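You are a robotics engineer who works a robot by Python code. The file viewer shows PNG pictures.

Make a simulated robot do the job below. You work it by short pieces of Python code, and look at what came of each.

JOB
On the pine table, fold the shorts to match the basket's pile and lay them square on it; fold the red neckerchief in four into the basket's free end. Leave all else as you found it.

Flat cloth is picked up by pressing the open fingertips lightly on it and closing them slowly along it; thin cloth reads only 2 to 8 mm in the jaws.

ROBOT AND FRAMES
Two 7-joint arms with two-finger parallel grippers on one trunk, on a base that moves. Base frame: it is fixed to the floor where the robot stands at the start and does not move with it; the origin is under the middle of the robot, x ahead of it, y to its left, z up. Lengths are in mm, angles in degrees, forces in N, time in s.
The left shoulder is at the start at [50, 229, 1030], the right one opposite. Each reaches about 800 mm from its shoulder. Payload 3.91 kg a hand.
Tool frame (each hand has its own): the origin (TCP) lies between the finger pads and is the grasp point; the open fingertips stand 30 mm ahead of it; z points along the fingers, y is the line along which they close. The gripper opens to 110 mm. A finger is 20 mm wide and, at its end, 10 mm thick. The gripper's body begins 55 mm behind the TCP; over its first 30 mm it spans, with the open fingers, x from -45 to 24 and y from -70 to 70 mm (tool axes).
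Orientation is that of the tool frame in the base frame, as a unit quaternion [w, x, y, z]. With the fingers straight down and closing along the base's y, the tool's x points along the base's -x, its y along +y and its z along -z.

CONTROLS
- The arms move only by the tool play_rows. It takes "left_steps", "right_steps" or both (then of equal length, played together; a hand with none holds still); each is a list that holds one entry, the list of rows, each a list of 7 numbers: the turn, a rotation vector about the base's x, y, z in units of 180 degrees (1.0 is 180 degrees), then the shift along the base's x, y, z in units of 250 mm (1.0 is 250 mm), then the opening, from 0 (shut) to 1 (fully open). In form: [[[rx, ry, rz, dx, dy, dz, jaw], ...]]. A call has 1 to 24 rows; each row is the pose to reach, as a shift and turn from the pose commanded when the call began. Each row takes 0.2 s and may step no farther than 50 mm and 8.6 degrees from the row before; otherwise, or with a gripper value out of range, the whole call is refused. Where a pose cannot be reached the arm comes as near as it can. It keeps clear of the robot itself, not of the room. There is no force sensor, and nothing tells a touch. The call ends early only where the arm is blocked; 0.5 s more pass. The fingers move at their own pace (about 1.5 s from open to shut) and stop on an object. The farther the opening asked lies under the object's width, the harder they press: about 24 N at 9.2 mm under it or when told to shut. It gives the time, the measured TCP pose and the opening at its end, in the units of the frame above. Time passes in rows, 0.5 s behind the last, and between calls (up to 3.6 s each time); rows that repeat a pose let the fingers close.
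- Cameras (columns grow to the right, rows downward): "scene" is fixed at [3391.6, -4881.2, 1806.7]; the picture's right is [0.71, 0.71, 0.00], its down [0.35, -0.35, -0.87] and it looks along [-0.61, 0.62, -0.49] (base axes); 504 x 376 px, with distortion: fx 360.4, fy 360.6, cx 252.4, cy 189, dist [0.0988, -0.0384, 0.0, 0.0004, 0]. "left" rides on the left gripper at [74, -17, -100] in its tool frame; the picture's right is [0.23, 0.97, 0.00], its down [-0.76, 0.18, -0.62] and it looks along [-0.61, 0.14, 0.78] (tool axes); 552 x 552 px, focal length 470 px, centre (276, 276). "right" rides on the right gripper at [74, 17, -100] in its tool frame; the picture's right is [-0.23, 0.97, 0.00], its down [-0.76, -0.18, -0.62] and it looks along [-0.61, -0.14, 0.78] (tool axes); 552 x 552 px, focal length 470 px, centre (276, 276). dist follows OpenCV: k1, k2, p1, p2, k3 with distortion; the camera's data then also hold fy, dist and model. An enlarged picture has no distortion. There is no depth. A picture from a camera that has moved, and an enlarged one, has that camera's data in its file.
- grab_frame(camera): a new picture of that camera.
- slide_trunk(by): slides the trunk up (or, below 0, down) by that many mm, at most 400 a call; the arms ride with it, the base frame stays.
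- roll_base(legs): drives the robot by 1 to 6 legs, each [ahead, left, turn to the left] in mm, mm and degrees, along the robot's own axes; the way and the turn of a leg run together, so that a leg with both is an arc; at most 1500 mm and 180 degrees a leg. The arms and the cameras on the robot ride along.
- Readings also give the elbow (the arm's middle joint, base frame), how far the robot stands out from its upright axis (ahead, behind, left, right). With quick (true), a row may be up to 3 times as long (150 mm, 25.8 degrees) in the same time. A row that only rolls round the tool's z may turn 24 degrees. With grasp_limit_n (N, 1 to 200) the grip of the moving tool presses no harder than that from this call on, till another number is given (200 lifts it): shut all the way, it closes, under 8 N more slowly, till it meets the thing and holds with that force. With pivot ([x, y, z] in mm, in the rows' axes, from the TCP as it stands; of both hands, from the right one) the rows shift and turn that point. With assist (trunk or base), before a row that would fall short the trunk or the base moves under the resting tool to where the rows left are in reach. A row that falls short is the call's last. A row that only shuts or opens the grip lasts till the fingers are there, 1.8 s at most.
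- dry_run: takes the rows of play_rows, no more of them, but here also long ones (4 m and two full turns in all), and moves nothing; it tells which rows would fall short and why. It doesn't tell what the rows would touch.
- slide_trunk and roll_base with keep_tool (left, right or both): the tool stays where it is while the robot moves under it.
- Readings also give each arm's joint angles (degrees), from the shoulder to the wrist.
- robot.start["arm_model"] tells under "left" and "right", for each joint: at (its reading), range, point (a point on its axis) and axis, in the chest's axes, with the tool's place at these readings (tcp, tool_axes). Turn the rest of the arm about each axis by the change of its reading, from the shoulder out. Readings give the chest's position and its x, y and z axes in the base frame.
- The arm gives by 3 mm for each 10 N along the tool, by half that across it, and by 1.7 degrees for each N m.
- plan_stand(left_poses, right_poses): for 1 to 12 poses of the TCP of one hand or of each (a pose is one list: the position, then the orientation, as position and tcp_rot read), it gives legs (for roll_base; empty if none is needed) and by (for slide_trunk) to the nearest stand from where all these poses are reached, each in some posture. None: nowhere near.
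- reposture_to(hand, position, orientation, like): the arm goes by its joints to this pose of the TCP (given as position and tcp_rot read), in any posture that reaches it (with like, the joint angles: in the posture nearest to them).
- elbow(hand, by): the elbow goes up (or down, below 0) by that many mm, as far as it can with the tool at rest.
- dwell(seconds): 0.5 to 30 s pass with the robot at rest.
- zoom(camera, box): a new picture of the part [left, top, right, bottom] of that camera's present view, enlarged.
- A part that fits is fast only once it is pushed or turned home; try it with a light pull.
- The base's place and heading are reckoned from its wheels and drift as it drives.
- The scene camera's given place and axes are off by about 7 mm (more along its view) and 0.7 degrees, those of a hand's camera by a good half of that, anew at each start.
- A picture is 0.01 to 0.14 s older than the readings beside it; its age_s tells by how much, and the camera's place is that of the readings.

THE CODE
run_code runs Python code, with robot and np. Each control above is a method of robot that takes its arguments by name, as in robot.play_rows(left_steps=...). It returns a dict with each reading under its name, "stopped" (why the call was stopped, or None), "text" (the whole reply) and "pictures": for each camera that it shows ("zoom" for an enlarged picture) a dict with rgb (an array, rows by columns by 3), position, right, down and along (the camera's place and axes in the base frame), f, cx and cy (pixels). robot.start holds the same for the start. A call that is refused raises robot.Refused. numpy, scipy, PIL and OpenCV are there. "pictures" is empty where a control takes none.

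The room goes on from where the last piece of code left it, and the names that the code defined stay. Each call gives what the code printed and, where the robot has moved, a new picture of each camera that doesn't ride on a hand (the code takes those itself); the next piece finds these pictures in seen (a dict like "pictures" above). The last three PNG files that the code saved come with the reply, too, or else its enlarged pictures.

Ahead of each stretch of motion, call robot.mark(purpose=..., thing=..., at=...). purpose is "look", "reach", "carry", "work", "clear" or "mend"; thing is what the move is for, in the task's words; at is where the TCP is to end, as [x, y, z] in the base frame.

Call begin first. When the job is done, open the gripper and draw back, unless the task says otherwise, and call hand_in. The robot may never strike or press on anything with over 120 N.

Request:
begin()

```text
The code runs in /workdir/runs/start0.
time: 0.0
left_position: [340.0, 322.7, 981.2]
left_tcp_rot: [-0.003, -0.003, 1.0, 0.002]
left_width: 110.0
left_joint angles: [89.1, 72.9, -59.6, 120.7, -74.0, 115.5, -128.3]
left_elbow: [158.0, 520.0, 1038.0]
right_position: [476.5, -35.4, 1008.8]
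right_tcp_rot: [0.002, -0.004, 1.0, 0.002]
right_width: 110.0
right_joint angles: [96.1, 12.7, -66.8, 78.7, 91.2, -115.0, 67.1]
right_elbow: [354.0, -278.9, 1071.1]
trunk travel left (down, up): [-250.0, 253.0]
robot x, y, heading: [-2.0, -0.3, -0.0]
stands out: [520.0, 300.0, 590.0, 350.0]
chest position: [0.1, -0.1, 1030.1]
chest axes: [[1.0, 0.0, 0.0], [0.0, 1.0, 0.0], [0.0, 0.0, 1.0]]
at 0 s; pictures: scene
```

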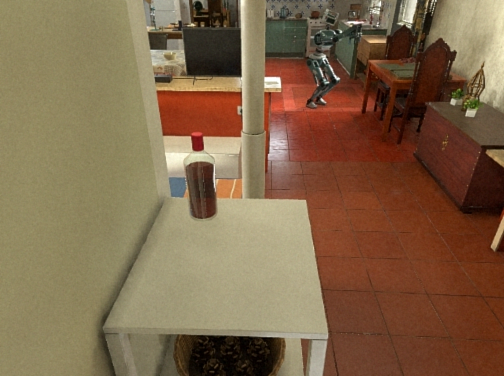

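```python
from PIL import Image
import json
def save(p,name,scale=1):
    im=Image.fromarray(p['rgb'])
    if scale!=1: im=im.resize((int(im.width*scale),int(im.height*scale)),Image.LANCZOS)
    im.save(name)
print({k:v for k,v in robot.start.items() if k not in('pictures','text')})
z=robot.zoom(camera='scene',box=[290,0,440,112])
print(z['text'])
save(z['pictures']['zoom'],'z.png')
l=robot.grab_frame(camera='left'); save(l['pictures']['left'],'l.png')
r=robot.grab_frame(camera='right'); save(r['pictures']['right'],'r.png')
print(l['text']); print({k:v for k,v in l['pictures']['left'].items() if k!='rgb'})
```

```text
{'stopped': None, 'time': 0.0, 'left_position': [340.0, 322.7, 981.2], 'left_tcp_rot': [-0.003, -0.003, 1.0, 0.002], 'left_width': 110.0, 'left_joint angles': [89.1, 72.9, -59.6, 120.7, -74.0, 115.5, -128.3], 'left_elbow': [158.0, 520.0, 1038.0], 'right_position': [476.5, -35.4, 1008.8], 'right_tcp_rot': [0.002, -0.004, 1.0, 0.002], 'right_width': 110.0, 'right_joint angles': [96.1, 12.7, -66.8, 78.7, 91.2, -115.0, 67.1], 'right_elbow': [354.0, -278.9, 1071.1], 'trunk travel left (down, up)': [-250.0, 253.0], 'robot x, y, heading': [-2.0, -0.3, -0.0], 'stands out': [520.0, 300.0, 590.0, 350.0], 'chest position': [0.1, -0.1, 1030.1], 'chest axes': [[1.0, 0.0, 0.0], [0.0, 1.0, 0.0], [0.0, 0.0, 1.0]], 'arm_model': {'left': {'at': [89.11, 72.87, -59.64, 120.71, -74.01, 115.54, -128.27], 'range': [[-66.0, 170.0], [-23.0, 147.0], [-147.0, 147.0], [2.0, 144.0], [-164.0, 164.0], [-115.0, 115.0], [-172.0, 172.0]], 'point': [[50.0, 164.6, 0.0], [50.0, 229.0, 0.0], [77.4, 317.9, -0.4], [158.0, 520.2, 8.4], [225.8, 466.2, 54.3], [341.1, 322.0, 141.1], [340.8, 322.2, 86.1]], 'axis': [[0.0, -1.0, 0.0], [0.0155, 0.0, 0.9999], [-0.2946, -0.9556, 0.0046], [0.4695, -0.1489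, -0.8703], [-0.5652, 0.7066, -0.4258], [0.7814, 0.624, -0.0017], [0.0051, -0.0036, 1.0]], 'slides': [False, False, False, False, False, False, False], 'tcp': [340.1, 322.7, -48.9], 'tool_axes': [[-1.0, -0.0059, 0.005], [-0.0059, 1.0, 0.0036], [-0.0051, 0.0036, -1.0]]}, 'right': {'at': [96.13, 12.66, -66.78, 78.67, 91.19, -114.98, 67.07], 'range': [[-66.0, 170.0], [-23.0, 147.0], [-147.0, 147.0], [2.0, 144.0], [-164.0, 164.0], [-115.0, 115.0], [-172.0, 172.0]], 'point': [[50.0, -164.6, 0.0], [50.0, -229.0, 0.0], [140.2, -249.4, 9.7], [353.9, -279.0, 40.6], [405.5, -206.6, 81.9], [476.0, -36.0, 168.7], [476.2, -35.8, 113.7]], 'axis': [[0.0, -1.0, 0.0], [0.1067, 0.0, -0.9943], [0.9701, -0.2191, 0.1041], [-0.184, -0.3847, 0.9045], [0.3457, 0.8361, 0.4259], [0.9238, -0.383, 0.002], [0.0033, 0.0029, -1.0]], 'slides': [False, False, False, False, False, False, False], 'tcp': [476.7, -35.4, -21.3], 'tool_axes': [[-1.0, -0.0072, -0.0034], [-0.0073, 1.0, 0.0028], [0.0033, 0.0029, -1.0]]}}}
3.44 times; it has an f, cx and cy of its own
taken
{'position': array([ 268.1,  304.7, 1083.1]), 'right': array([-0.2344,  0.9722,  0.0052]), 'down': array([0.7641, 0.181 , 0.6192]), 'along': array([ 0.601 ,  0.1491, -0.7852]), 'f': 469.9, 'cx': 276.0, 'cy': 276.0, 'age_s': 0.107}
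at 0 s; pictures: z.png, l.png, r.png
```

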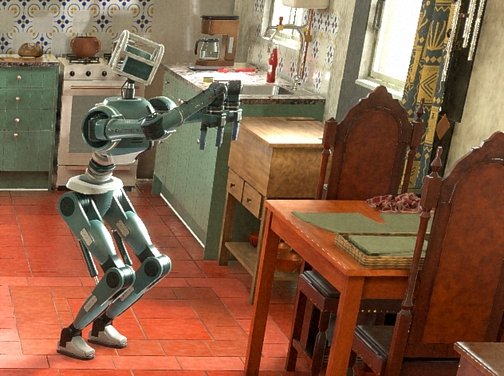

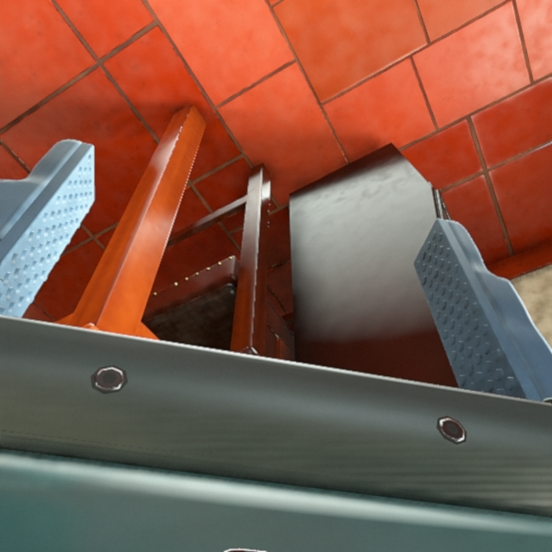

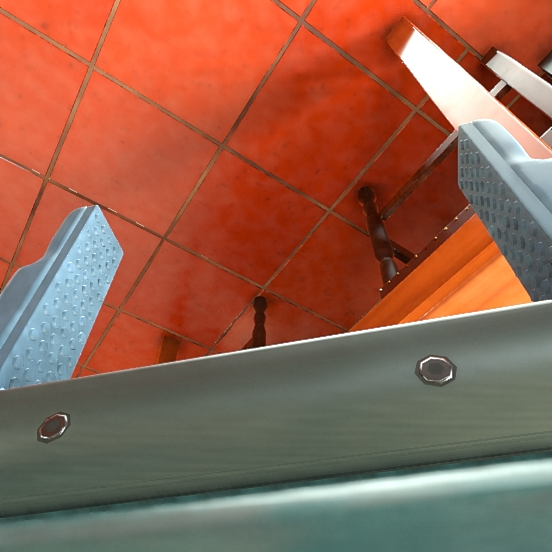

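```python
z=robot.zoom(camera='scene',box=[360,40,440,100])
p=z['pictures']['zoom']
print({k:v for k,v in p.items() if k!='rgb'}, p['rgb'].shape)
save(p,'z.png',2)
z1=p
z=robot.zoom(camera='scene',box=[330,10,504,140])
z2=z['pictures']['zoom']
save(z2,'z2.png',2)
print({k:v for k,v in z2.items() if k!='rgb'})
print({k:v for k,v in seen['scene'].items() if k!='rgb'}) if 'seen' in globals() else None
```

```text
{'position': array([ 3391.6, -4881.2,  1806.7]), 'right': array([0.7074, 0.7068, 0.    ]), 'down': array([ 0.3492, -0.3496, -0.8694]), 'along': array([-0.6145,  0.6151, -0.4941]), 'f': 2297.9, 'cx': -665.4, 'cy': 928.5, 'age_s': 0.104} (376, 504, 3)
{'position': array([ 3391.6, -4881.2,  1806.7]), 'right': array([0.7074, 0.7068, 0.    ]), 'down': array([ 0.3492, -0.3496, -0.8694]), 'along': array([-0.6145,  0.6151, -0.4941]), 'f': 1064.2, 'cx': -217.6, 'cy': 515.5, 'age_s': 0.104}
{'position': array([ 3391.6, -4881.2,  1806.7]), 'right': array([0.7074, 0.7068, 0.    ]), 'down': array([ 0.3492, -0.3496, -0.8694]), 'along': array([-0.6145,  0.6151, -0.4941]), 'f': 360.4, 'cx': 252.4, 'cy': 189.0, 'fy': 360.6, 'dist': array([ 0.0988, -0.0384,  0.    ,  0.0004,  0.    ]), 'model': 'radial', 'age_s': 0.104}
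at 0 s; pictures: z.png, z2.png
```

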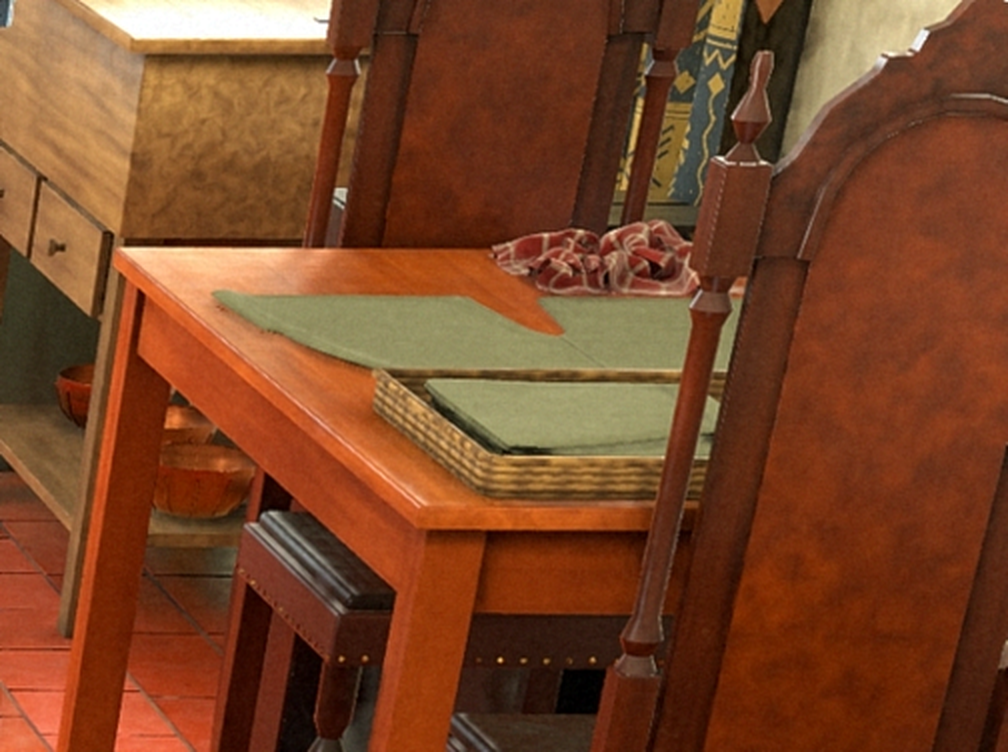

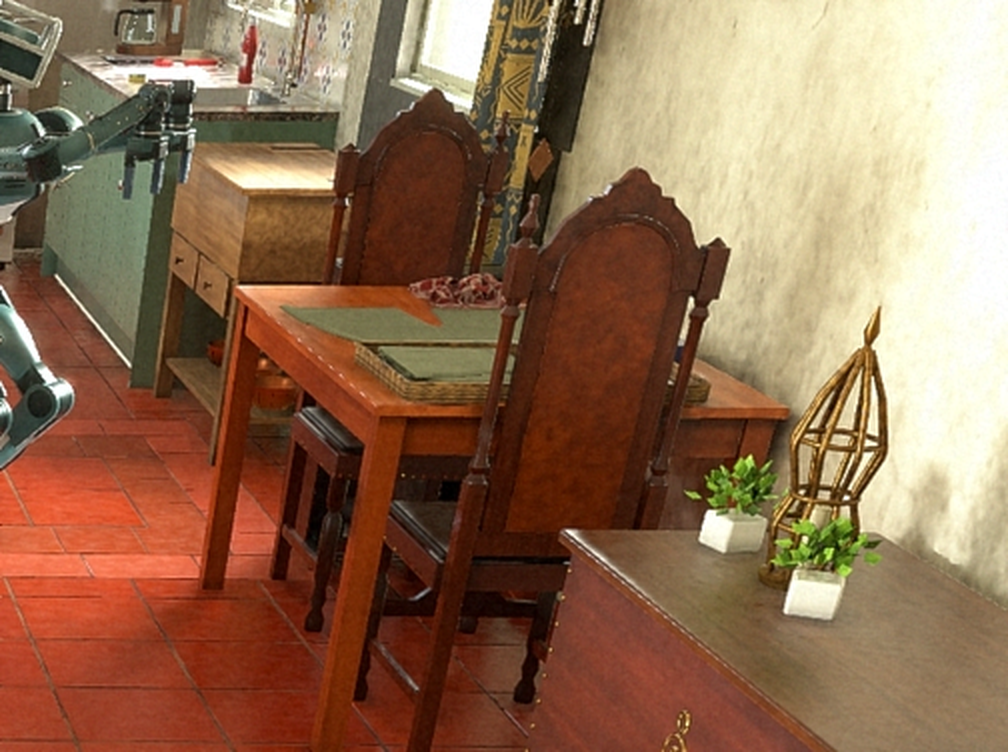

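```python
def ray(p,u,v):
    d=p['along']+p['right']*(u-p['cx'])/p['f']+p['down']*(v-p['cy'])/p['f']
    return np.array(p['position'],float),d/np.linalg.norm(d)
def hit(p,u,v,z):
    o,d=ray(p,u,v); return o+d*(z-o[2])/d[2]
def proj(p,P):
    d=np.array(P,float)-p['position']; w=d@p['along']
    return np.array([p['cx']+p['f']*(d@p['right'])/w,p['cy']+p['f']*(d@p['down'])/w])
np.set_printoptions(precision=1,suppress=True)
print('leg',hit(z2,212/2,588/2,0))
for zt in (720,750,780):
    print(zt,[hit(z2,u/2,v/2,zt) for u,v in [(236,287),(380,405),(790,408)]])
    print([hit(z1,u/2,v/2,zt) for u,v in [(115,250),(418,512)]])
zt=750
for n,(u,v) in dict(sh1=(213,293),sh2=(470,297),crotch=(562,333),sh3=(540,298),sh4=(380,368),neck=(600,280),neckl=(492,262),b1=(375,410),b2=(490,497)).items():
    print(n,hit(z1,u/2,v/2,zt))
lp=l['pictures']['left']; rp=r['pictures']['right']
print('left cam leg',hit(lp,190,110,0),'chair leg',hit(lp,260,168,0))
print('right cam leg',hit(rp,400,25,0),'chair leg',hit(rp,492,52,0),hit(rp,366,190,0),hit(rp,260,298,0), hit(rp,170,335,0))
```

```text
leg [667.9 327.5   0. ]
720 [array([457.7, 605. , 720. ]), array([1357.3, -374.6,  720. ]), array([1988. ,  217.6,  720. ])]
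[array([453. , 604.9, 720. ]), array([1362.4, -408.7,  720. ])]
750 [array([538.7, 453.6, 750. ]), array([1413.5, -499. ,  750. ]), array([2026.7,   76.8,  750. ])]
[array([534.1, 453.4, 750. ]), array([1418.5, -532.2,  750. ])]
780 [array([619.7, 302.1, 780. ]), array([1469.7, -623.4,  780. ]), array([2065.5,  -63.9,  780. ])]
[array([615.2, 302. , 780. ]), array([1474.5, -655.7,  780. ])]
sh1 [749.2 297.4 750. ]
sh2 [970.9 486.  750. ]
crotch [1137.8  367.   750. ]
sh3 [1030.8  537.6  750. ]
sh4 [1081.9   50.9  750. ]
neck [1032.2  689.1  750. ]
neckl [891.6 704.  750. ]
b1 [1176.8 -145.9  750. ]
b2 [1439.2 -425.6  750. ]
left cam leg [671.2 204.7   0. ] chair leg [774.1 391.6   0. ]
right cam leg [662.4 196.7   0. ] chair leg [760.3 390.5   0. ] [1037.9   86.6    0. ] [1344.  -276.7    0. ] [1437.4 -610.6    0. ]
at 0 s; pictures: none, as the robot has not moved
```

```python
def zoom(cam,box,name=None,scale=2):
    p=robot.zoom(camera=cam,box=box)['pictures']['zoom']
    if name: save(p,name,scale)
    return p
zh=zoom('scene',[330,10,390,55],'z.png')
print(proj(zh,[340,322.7,951.2])*2,proj(zh,[476.5,-35.4,978.8])*2)
zl=zoom('scene',[350,95,430,155],'z2.png')
for P in [(667,200,0),(767,391,0),(1038,87,0),(1344,-277,0),(1437,-610,0)]: print(P,proj(zl,P)*2)
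zf=zoom('scene',[290,50,370,110],'z3.png')
```

```text
[410.8 588.2] [328.7 618.2]
(667, 200, 0) [128.  246.2]
(767, 391, 0) [278.4 229.9]
(1038, 87, 0) [356.1 338.1]
(1344, -277, 0) [447.9 483.4]
(1437, -610, 0) [375.7 589.1]
at 0 s; pictures: z.png, z2.png, z3.png
```

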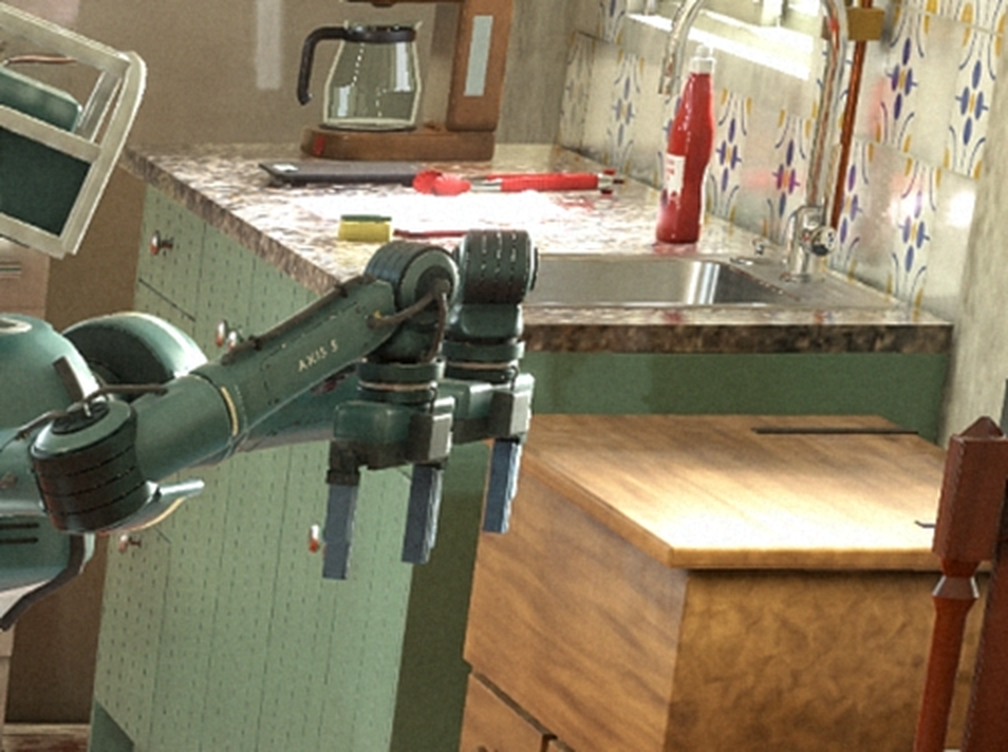

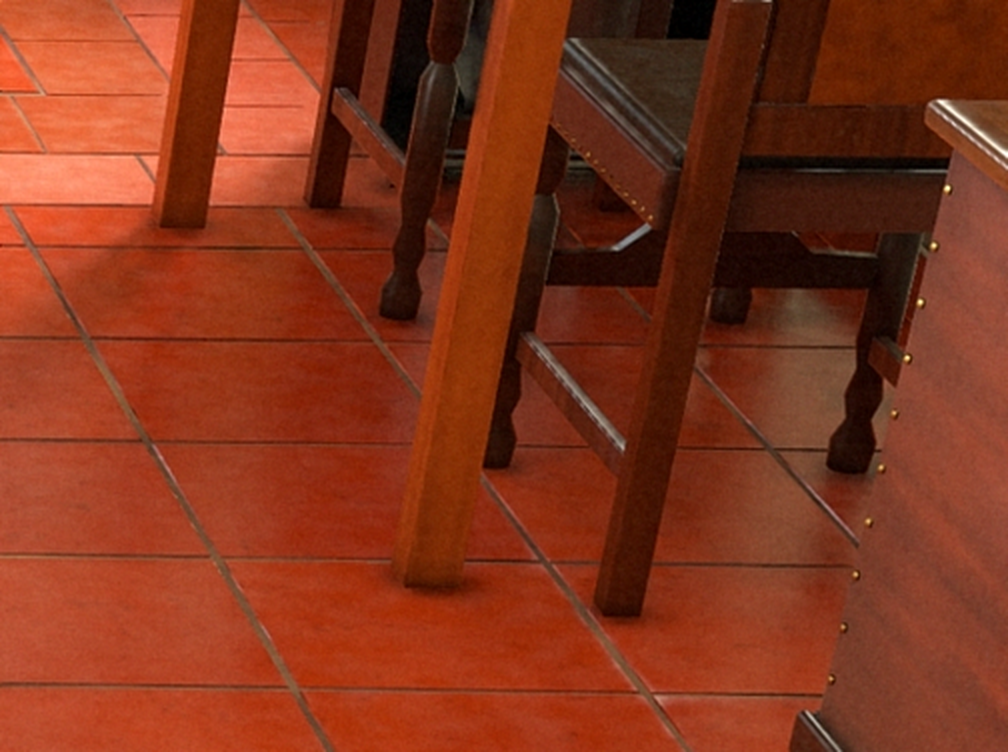

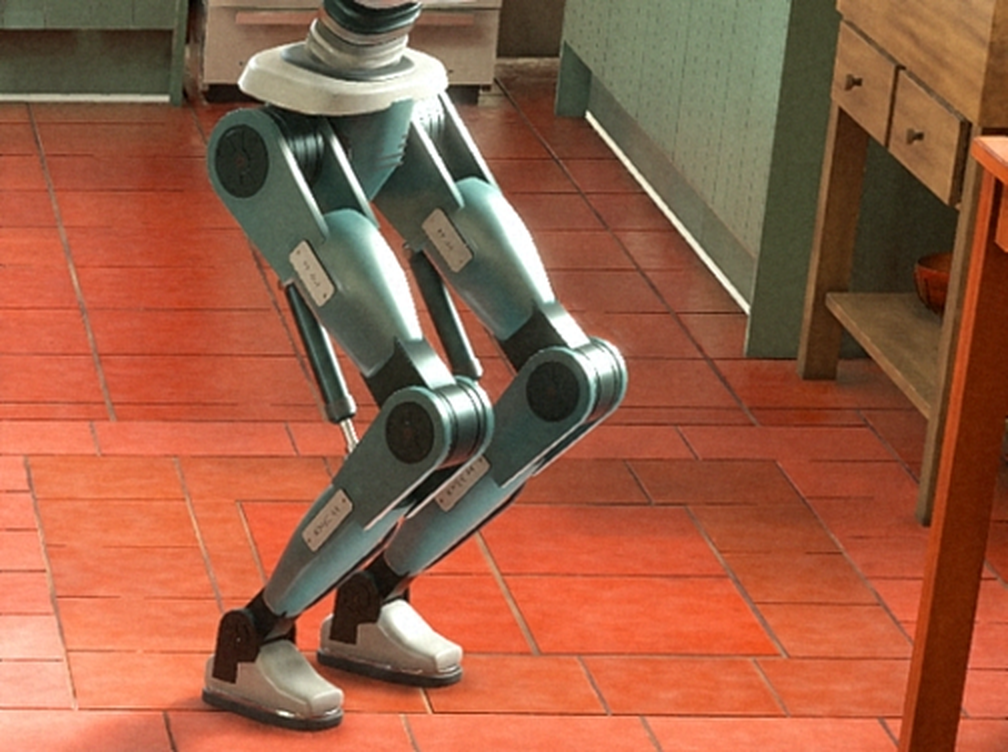

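```python
from scipy.spatial.transform import Rotation as Rot
from scipy.optimize import least_squares
obs=[(zh,(476.5,-35.4-60,978.8),(335,577),2),(zh,(476.5,-35.4+60,978.8),(413,561),2),(zh,(340,322.7+60,951.2),(495,531),2),
(zl,(667,200,0),(178,222),1),(zl,(767,391,0),(322,203),1),(zl,(1038,87,0),(398,313),1),(zl,(1344,-277,0),(495,463),1)]
def corr(p,rv):
    q=dict(p); R=Rot.from_rotvec(rv).as_matrix()
    for k in('right','down','along'): q[k]=R@p[k]
    return q
f=lambda x: np.concatenate([(proj(corr(p,x),P)*2-np.array(uv))*w for p,P,uv,w in obs])
s=least_squares(f,np.zeros(3)); SC=s.x; print(np.degrees(SC),f(SC))
z1c=corr(z1,SC); z2c=corr(z2,SC); zlc=corr(zl,SC)
print(hit(zlc,178/2,222/2,0),hit(zlc,430/2,580/2,0),hit(zlc,618/2,610/2,0))
for zt in (720,740,760,780):
    print(zt,[hit(z2c,u/2,v/2,zt) for u,v in [(236,287),(380,405),(790,408)]])
zt=750
for n,(u,v) in dict(sh1=(213,293),sh2=(470,297),crotch=(562,333),sh3=(540,298),sh4=(380,368),neck=(600,280),neckl=(492,262),b1=(375,410),b2=(490,497)).items():
    print(n,hit(z1c,u/2,v/2,zt))
```

```text
[-0.6  0.3  0.3] [  2.8   5.7   3.8   3.4  -0.8   2.7  -9.5  -7.6  -2.2  -6.3   0.6  -8.3
  -3.1 -13. ]
[690.7 182.7   0. ] [1474.6 -659.1    0. ] [1647.5 -601.6    0. ]
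720 [array([541.9, 369.1, 720. ]), array([1400.4, -545.3,  720. ]), array([2018.3,   -9.1,  720. ])]
740 [array([594.4, 272.4, 740. ]), array([1437. , -625.1,  740. ]), array([2043.6,  -98.8,  740. ])]
760 [array([646.8, 175.8, 760. ]), array([1473.7, -704.9,  760. ]), array([2068.9, -188.5,  760. ])]
780 [array([699.3,  79.2, 780. ]), array([1510.3, -784.7,  780. ]), array([2094.1, -278.1,  780. ])]
sh1 [822.  78. 750.]
sh2 [1040.8  246.5  750. ]
crotch [1200.5  135.3  750. ]
sh3 [1099.7  292.5  750. ]
sh4 [1141.  -153.1  750. ]
neck [1103.7  430.1  750. ]
neckl [968. 446. 750.]
b1 [1230.1 -335.5  750. ]
b2 [1481.4 -597.4  750. ]
at 0 s; pictures: none, as the robot has not moved
```

```python
zfc=corr(zf,SC)
def hity(p,u,v,y):
    o,d=ray(p,u,v); return o+d*(y-o[1])/d[1]
for n,(u,v,y) in dict(ring_front=(446,80,0),ring_back=(240,75,0),ring_c=(350,70,0),hipR=(243,160,-170),kneeR=(410,432,-170),kneeRfront=(492,415,-60),kneeLfront=(627,375,160),toeR=(342,715,-100),heelR=(203,695,-150),toeL=(462,675,130)).items():
    print(n,hity(zfc,u/2,v/2,y))
zb=zoom('scene',[295,5,375,65],'z.png')
zt_=zoom('scene',[385,50,445,95],'z2.png')
```

```text
ring_front [ 30.7   0.  776.5]
ring_back [-278.5    0.   746.3]
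ring_c [-111.4    0.   771.6]
hipR [-138.  -170.   685.7]
kneeR [ 138.9 -170.   403.3]
kneeRfront [180.5 -60.  410.9]
kneeLfront [226.2 160.  428.3]
toeR [  22.9 -100.    11.8]
heelR [-162.  -150.    10.4]
toeL [ 44.9 130.   18.1]
at 0 s; pictures: z.png, z2.png
```

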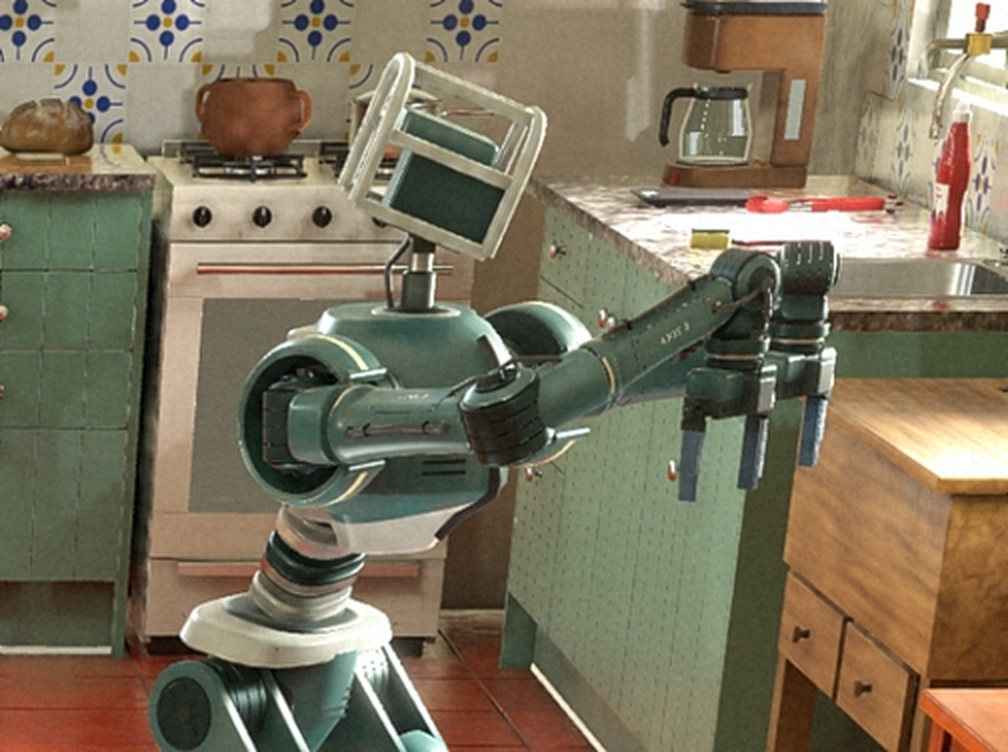

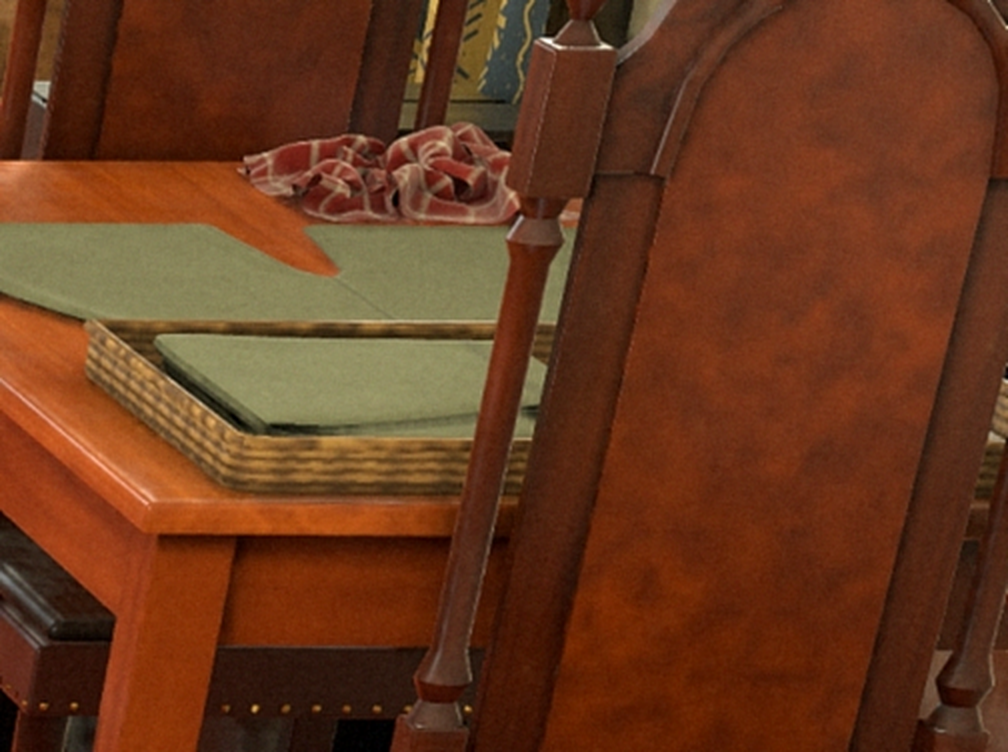

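```python
TH=np.radians(44.0); TO=np.array([1050.,-245.,0])
def setframe():
    global RT
    RT=Rot.from_euler('z',TH).as_matrix()
setframe()
def t2b(P): return TO+RT@np.array(P,float)
def b2t(P): return RT.T@(np.array(P,float)-TO)
S={k:v for k,v in robot.start.items()}
def upd(res):
    for k,v in res.items():
        if k not in('pictures','text'): S[k]=v
    return res
def leg_to(X,Y,hd=0):
    x,y,h=S['robot x, y, heading']
    tgt=t2b([X,Y,0]); th=np.degrees(TH)+hd-h
    d=Rot.from_euler('z',-h-th/2,degrees=True).apply([tgt[0]-x,tgt[1]-y,0])
    a=np.radians(th)/2; k=a/np.sin(a) if abs(a)>1e-6 else 1
    return [float(d[0]*k),float(d[1]*k),float(th)]
def where():
    x,y,h=S['robot x, y, heading']
    print('base T',b2t([x,y,0]),'hd',round(h-np.degrees(TH),1),'chest z',S['chest position'][2],'stands',S['stands out'],'t',S['time'])
    for s in('left','right'): print(s,b2t(S[s+'_position']),'w',S[s+'_width'],'j',S[s+'_joint angles'],'elb',b2t(S[s+'_elbow']))
robot.mark(purpose='look',thing='shorts, basket and neckerchief on the pine table',at=[float(v) for v in t2b([-10,-85,1259])])
r=upd(robot.slide_trunk(by=250)); print(r['stopped'])
lg=leg_to(-480,-50); print(lg)
r=upd(robot.roll_base(legs=[lg])); print(r['text'])
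where()
def grab(cam,name=None,scale=2):
    p=robot.grab_frame(camera=cam)['pictures'][cam]
    if name:
        im=Image.fromarray(p['rgb']); im=im.resize((int(im.width*scale),int(im.height*scale)),Image.LANCZOS); im.save(name)
    return p
L1=grab('left','l.png'); R1=grab('right','r.png')
```

```text
None
[468.8494194804876, -868.3183740275248, 44.0]
time: 11.6
left_position: [764.8, -146.8, 1231.4]
left_tcp_rot: [-0.003, -0.375, 0.927, 0.0]
left_width: 110.0
left_joint angles: [90.3, 72.8, -60.6, 120.5, -73.7, 115.6, -128.3]
left_elbow: [497.0, -129.9, 1288.0]
right_position: [1111.4, -311.0, 1258.7]
right_tcp_rot: [0.001, -0.376, 0.927, 0.002]
right_width: 110.0
right_joint angles: [96.4, 12.6, -66.8, 78.5, 91.4, -115.1, 67.0]
right_elbow: [1191.1, -571.9, 1319.8]
trunk travel left (down, up): [-498.0, 5.0]
robot x, y, heading: [743.3, -613.2, 43.9]
stands out: [520.0, 300.0, 590.0, 350.0]
chest position: [742.5, -615.1, 1278.1]
chest axes: [[0.7219, 0.692, -0.0002], [-0.692, 0.7219, 0.0], [0.0002, 0.0001, 1.0]]
cut short: leg 1
base T [-476.4  -51.8    0. ] hd -0.1 chest z 1278.1 stands [520.0, 300.0, 590.0, 350.0] t 11.6
left [-136.9  268.8 1231.4] w 110.0 j [90.3, 72.8, -60.6, 120.5, -73.7, 115.6, -128.3] elb [-317.8  466.9 1288. ]
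right [  -1.7  -90.1 1258.7] w 110.0 j [96.4, 12.6, -66.8, 78.5, 91.4, -115.1, 67.0] elb [-125.6 -333.2 1319.8]
at 12 s; pictures: scene, l.png, r.png
```

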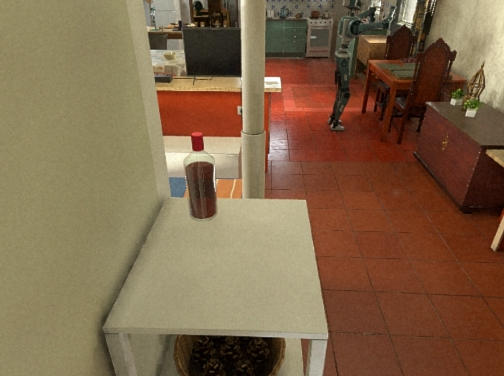

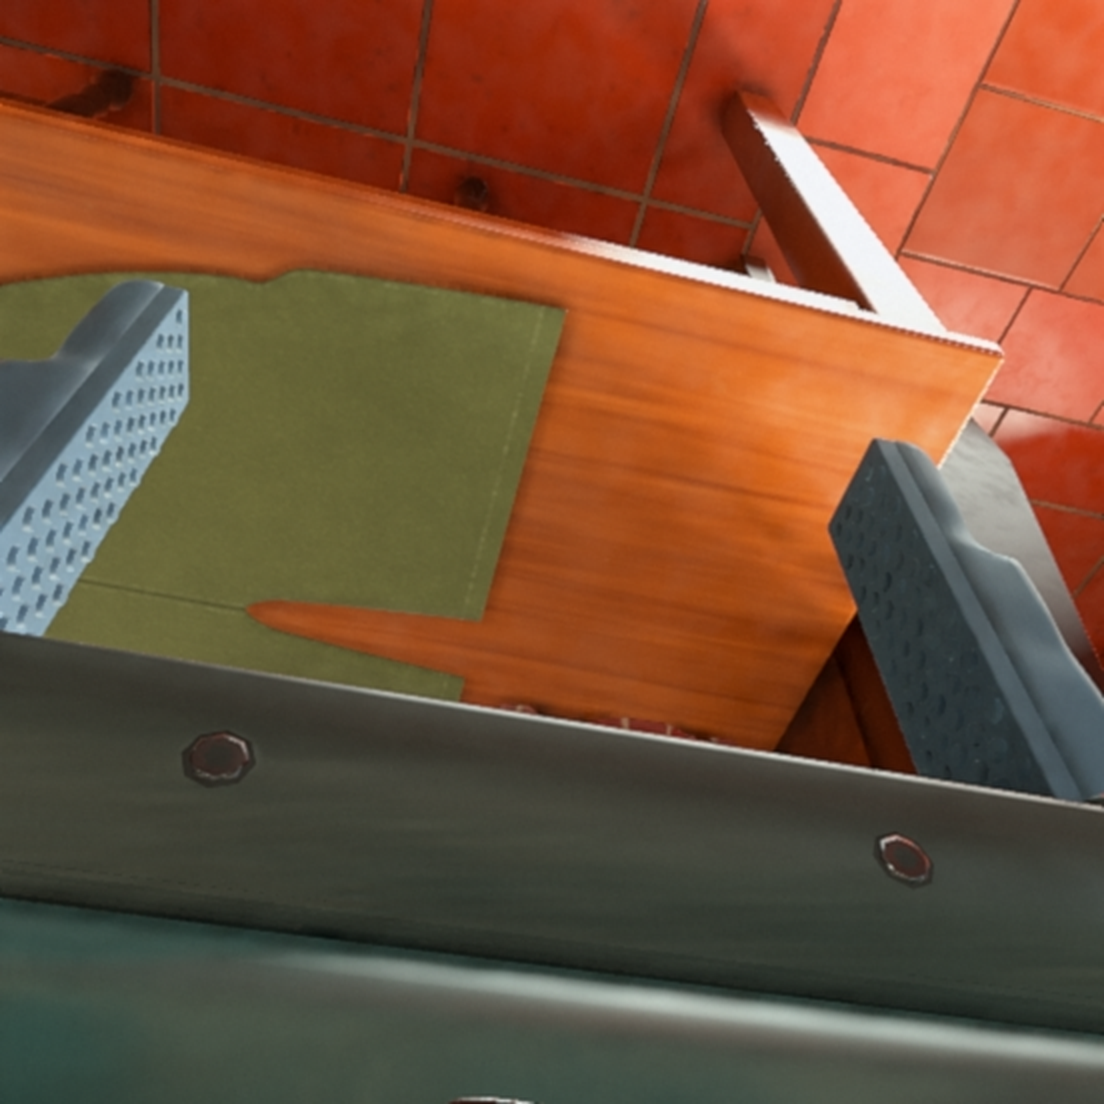

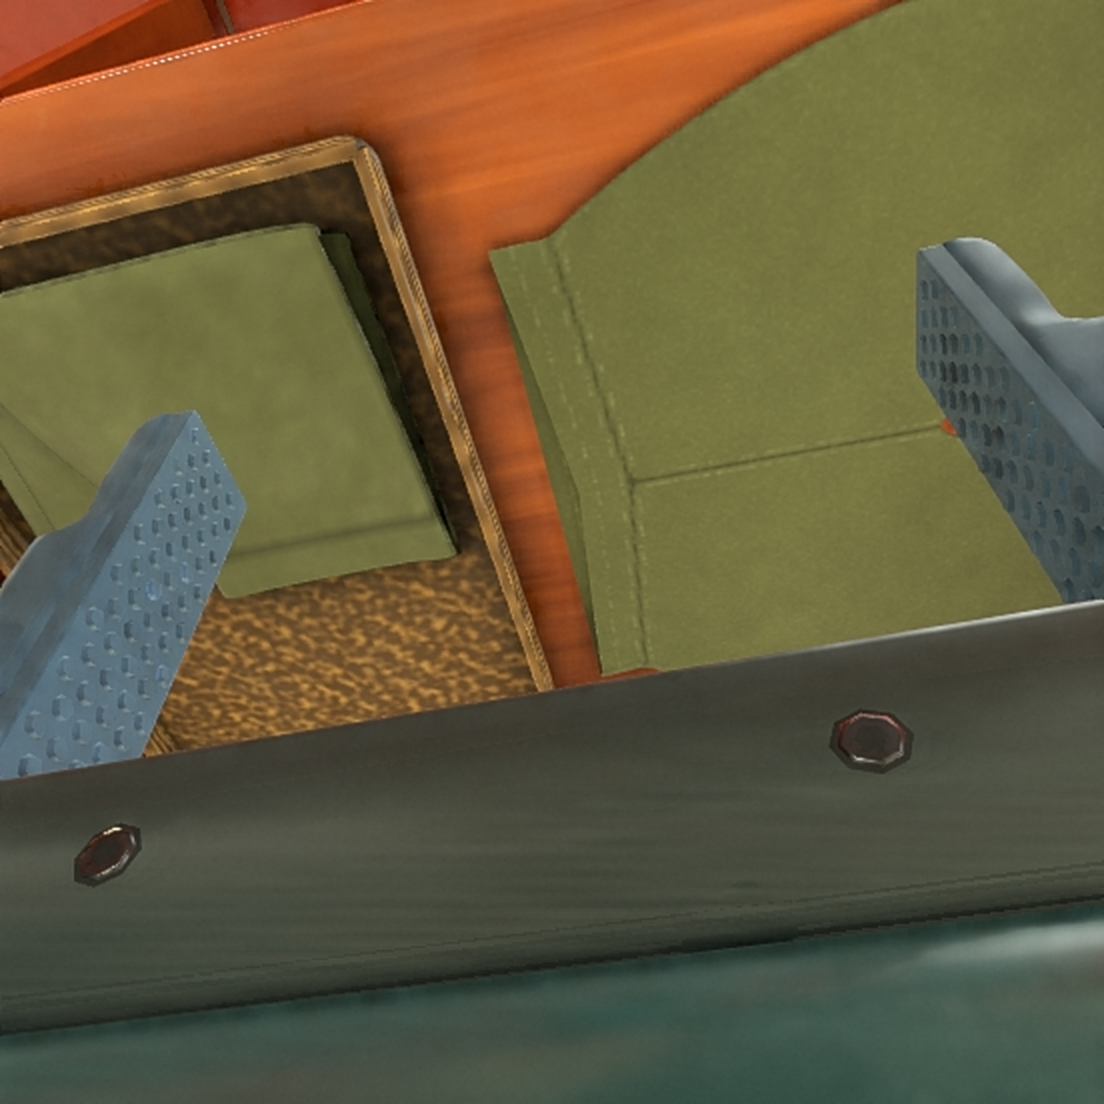

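```python
import cv2
from PIL import ImageDraw
print(r['stopped'], [k for k in r])
ZT=755.
def hitT(p,u,v,z=None,sc=2):
    return b2t(hit(p,(u+0.5)/sc-0.5,(v+0.5)/sc-0.5,ZT if z is None else z))
def ortho(p,X0,X1,Y0,Y1,z=None,s=1.0):
    z=ZT if z is None else z
    Xs=X1-(np.arange(int((X1-X0)*s))+0.5)/s; Ys=Y1-(np.arange(int((Y1-Y0)*s))+0.5)/s
    XX,YY=np.meshgrid(Xs,Ys,indexing='ij')
    P=np.stack([XX,YY,np.full_like(XX,z)],-1)@RT.T+TO
    d=P-p['position']; w=d@p['along']
    u=p['cx']+p['f']*(d@p['right'])/w; v=p['cy']+p['f']*(d@p['down'])/w
    u[w<1]=-10
    return cv2.remap(p['rgb'],u.astype(np.float32),v.astype(np.float32),cv2.INTER_CUBIC)
def grid(a,X0,X1,Y0,Y1,s,step=50,name=None,pts=None):
    im=Image.fromarray(a).convert('RGBA'); ov=Image.new('RGBA',im.size,(0,0,0,0)); d=ImageDraw.Draw(ov)
    for X in range(int(np.ceil(X0/step)*step),int(X1)+1,step):
        y=(X1-X)*s; d.line([(0,y),(im.width,y)],fill=(255,255,255,90 if X%(2*step)==0 else 40)); d.text((2,y+1),str(X),fill=(255,255,0,255))
    for Y in range(int(np.ceil(Y0/step)*step),int(Y1)+1,step):
        x=(Y1-Y)*s; d.line([(x,0),(x,im.height)],fill=(255,255,255,90 if Y%(2*step)==0 else 40)); d.text((x+2,2),str(Y),fill=(0,255,255,255))
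    if pts is not None:
        for P in pts:
            x=(Y1-P[1])*s;y=(X1-P[0])*s; d.ellipse([x-3,y-3,x+3,y+3],outline=(0,255,255,255))
    im=Image.alpha_composite(im,ov).convert('RGB')
    if name: im.save(name)
    return im
def top(p,name,box=(-50,850,-650,650),z=None,s=1.0,step=50,pts=None):
    return grid(ortho(p,*box,z=z,s=s),*box,s,step,name,pts)
def tri(obs):
    A=np.zeros((3,3));b=np.zeros(3);rs=[]
    for p,u,v in obs:
        o,d=ray(p,(u+0.5)/2-0.5,(v+0.5)/2-0.5); M=np.eye(3)-np.outer(d,d); A+=M;b+=M@o; rs.append((M,o))
    P=np.linalg.solve(A,b); return b2t(P),[round(float(np.linalg.norm(M@(P-o))),1) for M,o in rs]
top(L1,'l.png'); top(R1,'r.png')
print(tri([(L1,246,609),(R1,940,425)]))
```

```text
None ['stopped', 'text', 'time', 'left_position', 'left_tcp_rot', 'left_width', 'left_joint angles', 'left_elbow', 'right_position', 'right_tcp_rot', 'right_width', 'right_joint angles', 'right_elbow', 'trunk travel left (down, up)', 'robot x, y, heading', 'stands out', 'chest position', 'chest axes', 'cut short', 'pictures']
(array([339.9, 128.4, 761.9]), [1.6, 1.6])
at 12 s; pictures: l.png, r.png
```

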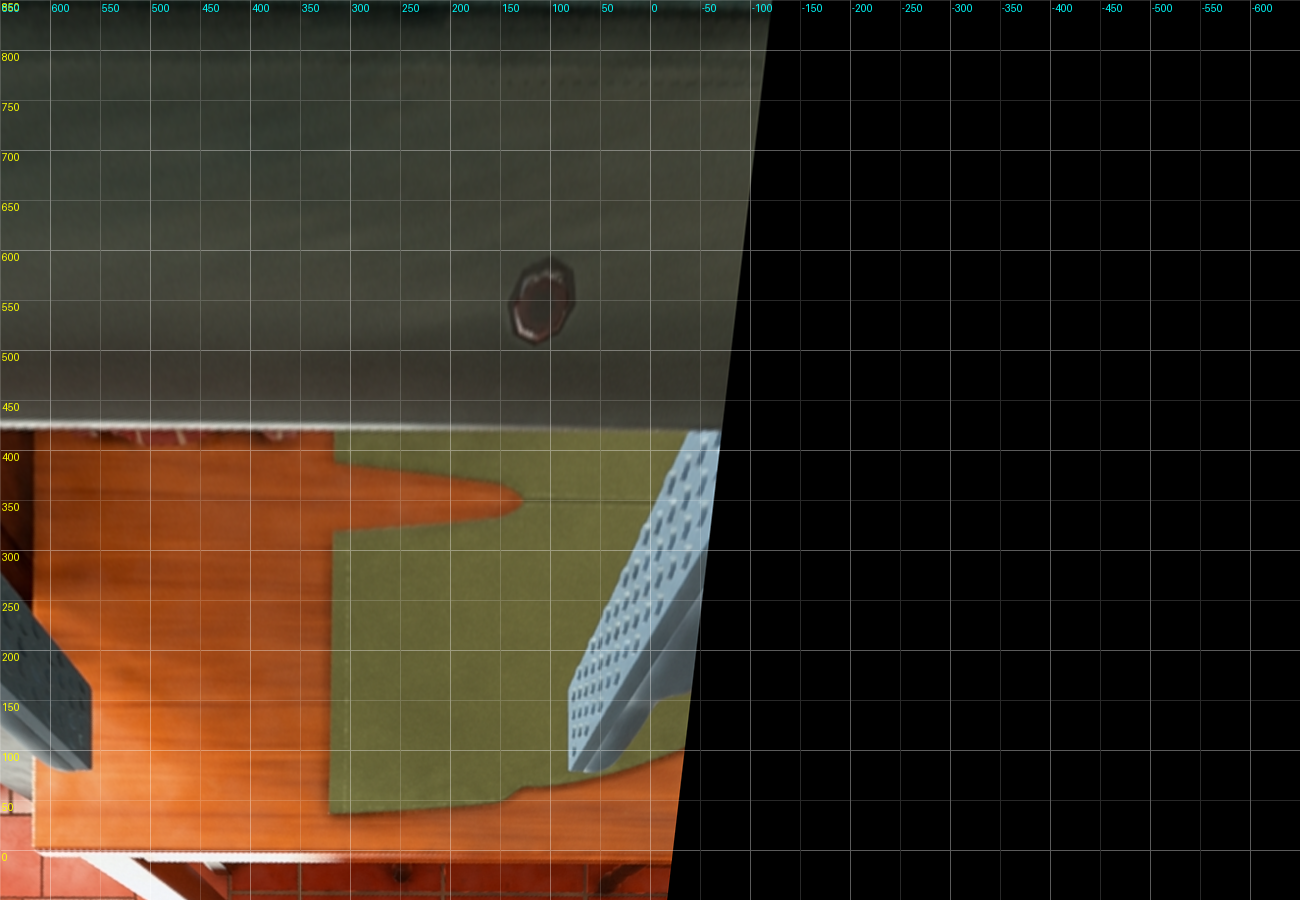

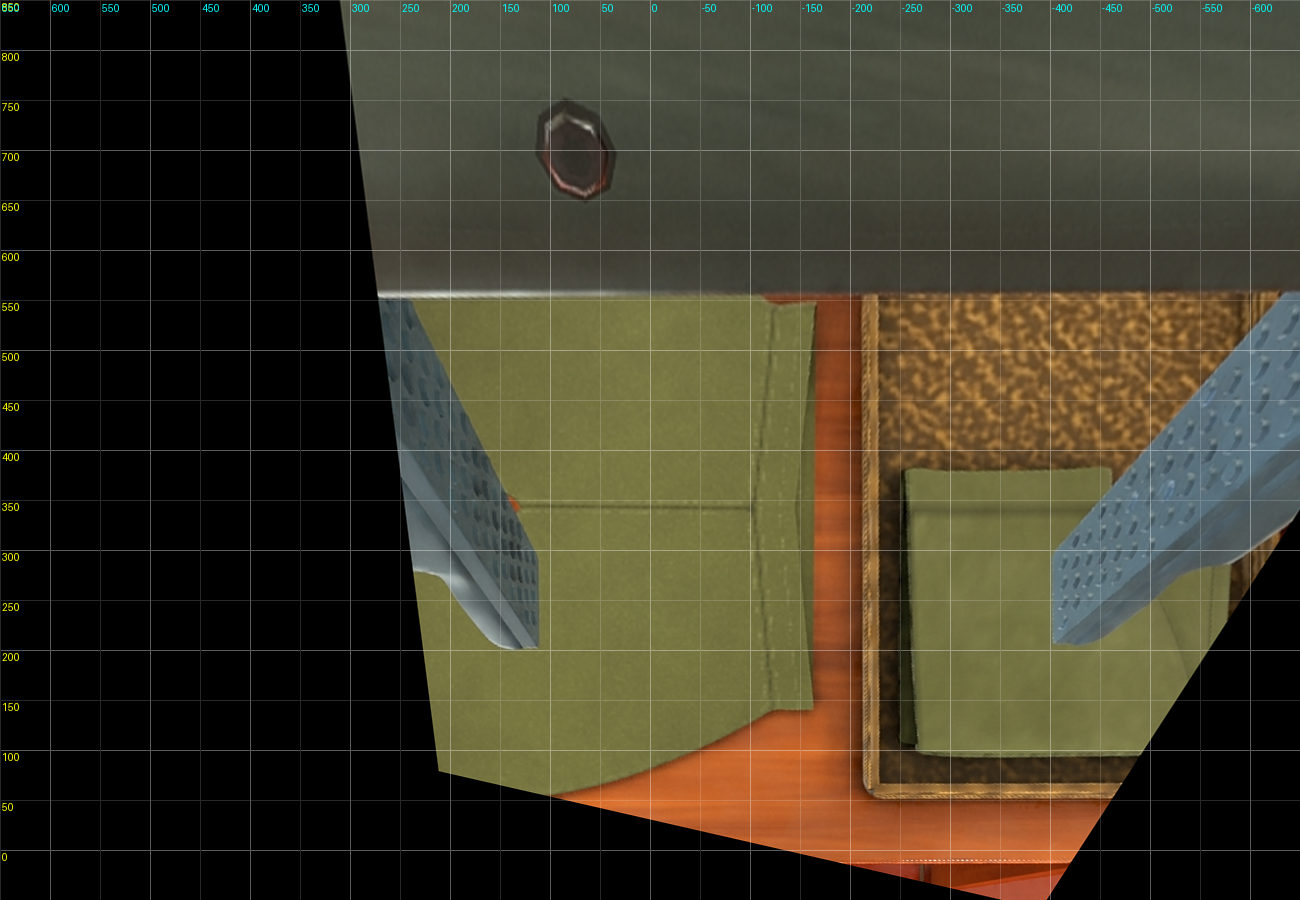

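```python
R0=Rot.from_matrix(np.diag([-1.,1,-1]))
def ori(yaw=0,tilt=0,roll=0,lean=None):
    """table frame. yaw about Z; tilt: fingers swing toward the hand's own forward; roll: fingers swing toward own left; lean=(deg,azimuth) extra world lean"""
    R=Rot.from_euler('z',yaw,degrees=True)*Rot.from_euler('y',-tilt,degrees=True)*Rot.from_euler('x',roll,degrees=True)*R0
    if lean is not None:
        a=np.radians(lean[1]); R=Rot.from_rotvec(np.radians(lean[0])*np.array([np.sin(a),-np.cos(a),0]))*R
    return R
def q2R(q): return Rot.from_quat([q[1],q[2],q[3],q[0]])
def R2q(R): q=R.as_quat(); return [float(q[3]),float(q[0]),float(q[1]),float(q[2])]
def meas(s): return b2t(S[s+'_position']),Rot.from_matrix(RT).inv()*q2R(S[s+'_tcp_rot'])
CMD={}; JAW={'left':1.0,'right':1.0}
def sync(*ss):
    for s in ss or('left','right'): CMD[s]=meas(s)
sync()
def rows_of(s,poses):
    p0,Ra=CMD[s]; out=[]
    for P,R,j in poses:
        rv=RT@(R*Ra.inv()).as_rotvec()/np.pi; d=RT@(np.array(P,float)-p0)/250
        out.append([float(v) for v in(*rv,*d,min(1,max(0,j)))])
    return out
from scipy.spatial.transform import Slerp
from scipy.interpolate import PchipInterpolator
def plan(W,v=40,w=7.5,ease=True,nmin=1):
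    """W: dict hand-> list of (P,R,jaw) waypoints (equal length); smooth, synchronous rows"""
    hs=list(W); n=len(W[hs[0]])
    full={s:[(CMD[s][0],CMD[s][1],JAW[s])]+[(np.array(P,float),R,j) for P,R,j in W[s]] for s in hs}
    vs=v if hasattr(v,'__len__') else [v]*n
    T=[0]
    for i in range(n):
        c=1e-3
        for s in hs:
            a,b=full[s][i],full[s][i+1]
            c=max(c,np.linalg.norm(b[0]-a[0])/vs[i],np.degrees((b[1]*a[1].inv()).magnitude())/w)
        T.append(T[-1]+c)
    T=np.array(T); N=max(nmin,int(np.ceil(T[-1]+(1 if ease else 0))))
    while True:
        wt=np.ones(N)
        if ease and N>=3: wt[0]=0.6; wt[-1]=0.45
        ts=np.minimum(np.cumsum(wt)/wt.sum()*T[-1],T[-1]); out={}; ok=True
        for s in hs:
            Ps=np.array([a[0] for a in full[s]])
            P=PchipInterpolator(T,Ps)(ts)
            R=Slerp(T,Rot.concatenate([a[1] for a in full[s]]))(ts); J=np.interp(ts,T,[a[2] for a in full[s]])
            out[s]=[(P[k],R[k],J[k]) for k in range(N)]
            pp,rr=CMD[s]
            for a in out[s]:
                if np.linalg.norm(a[0]-pp)>49 or np.degrees((a[1]*rr.inv()).magnitude())>8.4: ok=False
                pp,rr=a[0],a[1]
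        if ok: return out
        N+=1
def play(out,verbose=True,**kw):
    hs=list(out); N=len(out[hs[0]]); k=0; nch=int(np.ceil(N/24)); sz=int(np.ceil(N/nch))
    while k<N:
        ch={s:out[s][k:k+sz] for s in hs}
        res=upd(robot.play_rows(**{s+'_steps':[rows_of(s,ch[s])] for s in hs},**kw))
        for s in hs: CMD[s]=(np.array(ch[s][-1][0]),ch[s][-1][1]); JAW[s]=ch[s][-1][2]
        extra={a:b for a,b in res.items() if a not in robot.start and a not in('text','pictures')}
        if res['stopped'] or extra:
            print('STOP',res['stopped'],extra); print(res['text']); break
        k+=sz
    if verbose:
        for s in hs:
            P,R=meas(s); print(s,P,'err',P-CMD[s][0],'rot',round(np.degrees((R*CMD[s][1].inv()).magnitude()),1),'w',S[s+'_width'],'j',S[s+'_joint angles'],'elb',b2t(S[s+'_elbow']))
    return res
def dry(out):
    hs=list(out); N=len(out[hs[0]]); idx=list(range(N)) if N<=24 else [int(round(i)) for i in np.linspace(0,N-1,24)]
    res=robot.dry_run(**{s+'_steps':[rows_of(s,[out[s][i] for i in idx])] for s in hs}); print(N,'rows;',res['text']); return res
def mark(purpose,thing,P): robot.mark(purpose=purpose,thing=thing,at=[float(v) for v in t2b(P)])
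o=plan({'right':[([-20,-370,1250],ori(0,0),1.0)]})
dry(o)
```

```text
9 rows; every row is in reach
at 12 s; pictures: scene
```

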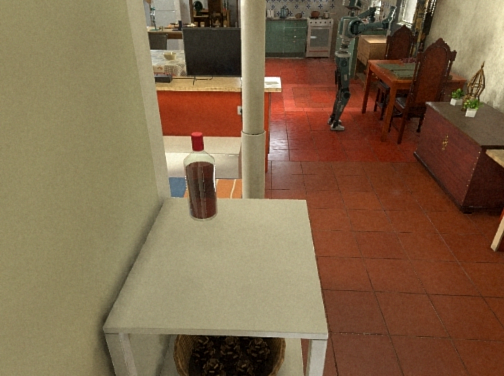

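```python
mark('look',"the basket's pile",[-20,-370,1250])
play(o)
R2=grab('right','r.png')
top(R2,'r2.png',box=(-50,600,-750,-100),s=1.6,z=795)
zs=zoom('scene',[325,0,425,75],'z.png')
```

```text
STOP None {"right joints allow a turn about the tool's z of": [130.0, -210.0]}
time: 13.9
left_position: [764.6, -146.8, 1231.4]
left_tcp_rot: [-0.003, -0.375, 0.927, 0.0]
left_width: 110.0
left_joint angles: [90.3, 72.9, -60.6, 120.5, -73.7, 115.5, -128.3]
left_elbow: [496.1, -131.0, 1289.0]
right_position: [1292.1, -525.8, 1249.8]
right_tcp_rot: [0.001, -0.376, 0.927, 0.002]
right_width: 110.0
right_joint angles: [109.2, 57.0, -86.7, 93.4, 102.1, -108.2, 38.3]
right_elbow: [1235.8, -805.0, 1339.9]
right joints allow a turn about the tool's z of: [130.0, -210.0]
trunk travel left (down, up): [-498.0, 5.0]
robot x, y, heading: [743.4, -613.2, 43.9]
stands out: [510.0, 300.0, 590.0, 540.0]
chest position: [742.3, -615.1, 1278.3]
chest axes: [[0.7219, 0.692, -0.0001], [-0.692, 0.7219, -0.0001], [0.0, 0.0002, 1.0]]
right [ -20.9 -370.2 1249.8] err [-0.9 -0.2 -0.2] rot 0.3 w 110.0 j [109.2, 57.0, -86.7, 93.4, 102.1, -108.2, 38.3] elb [-255.4 -531.9 1339.9]
at 14 s; pictures: scene, r.png, r2.png, z.png
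```

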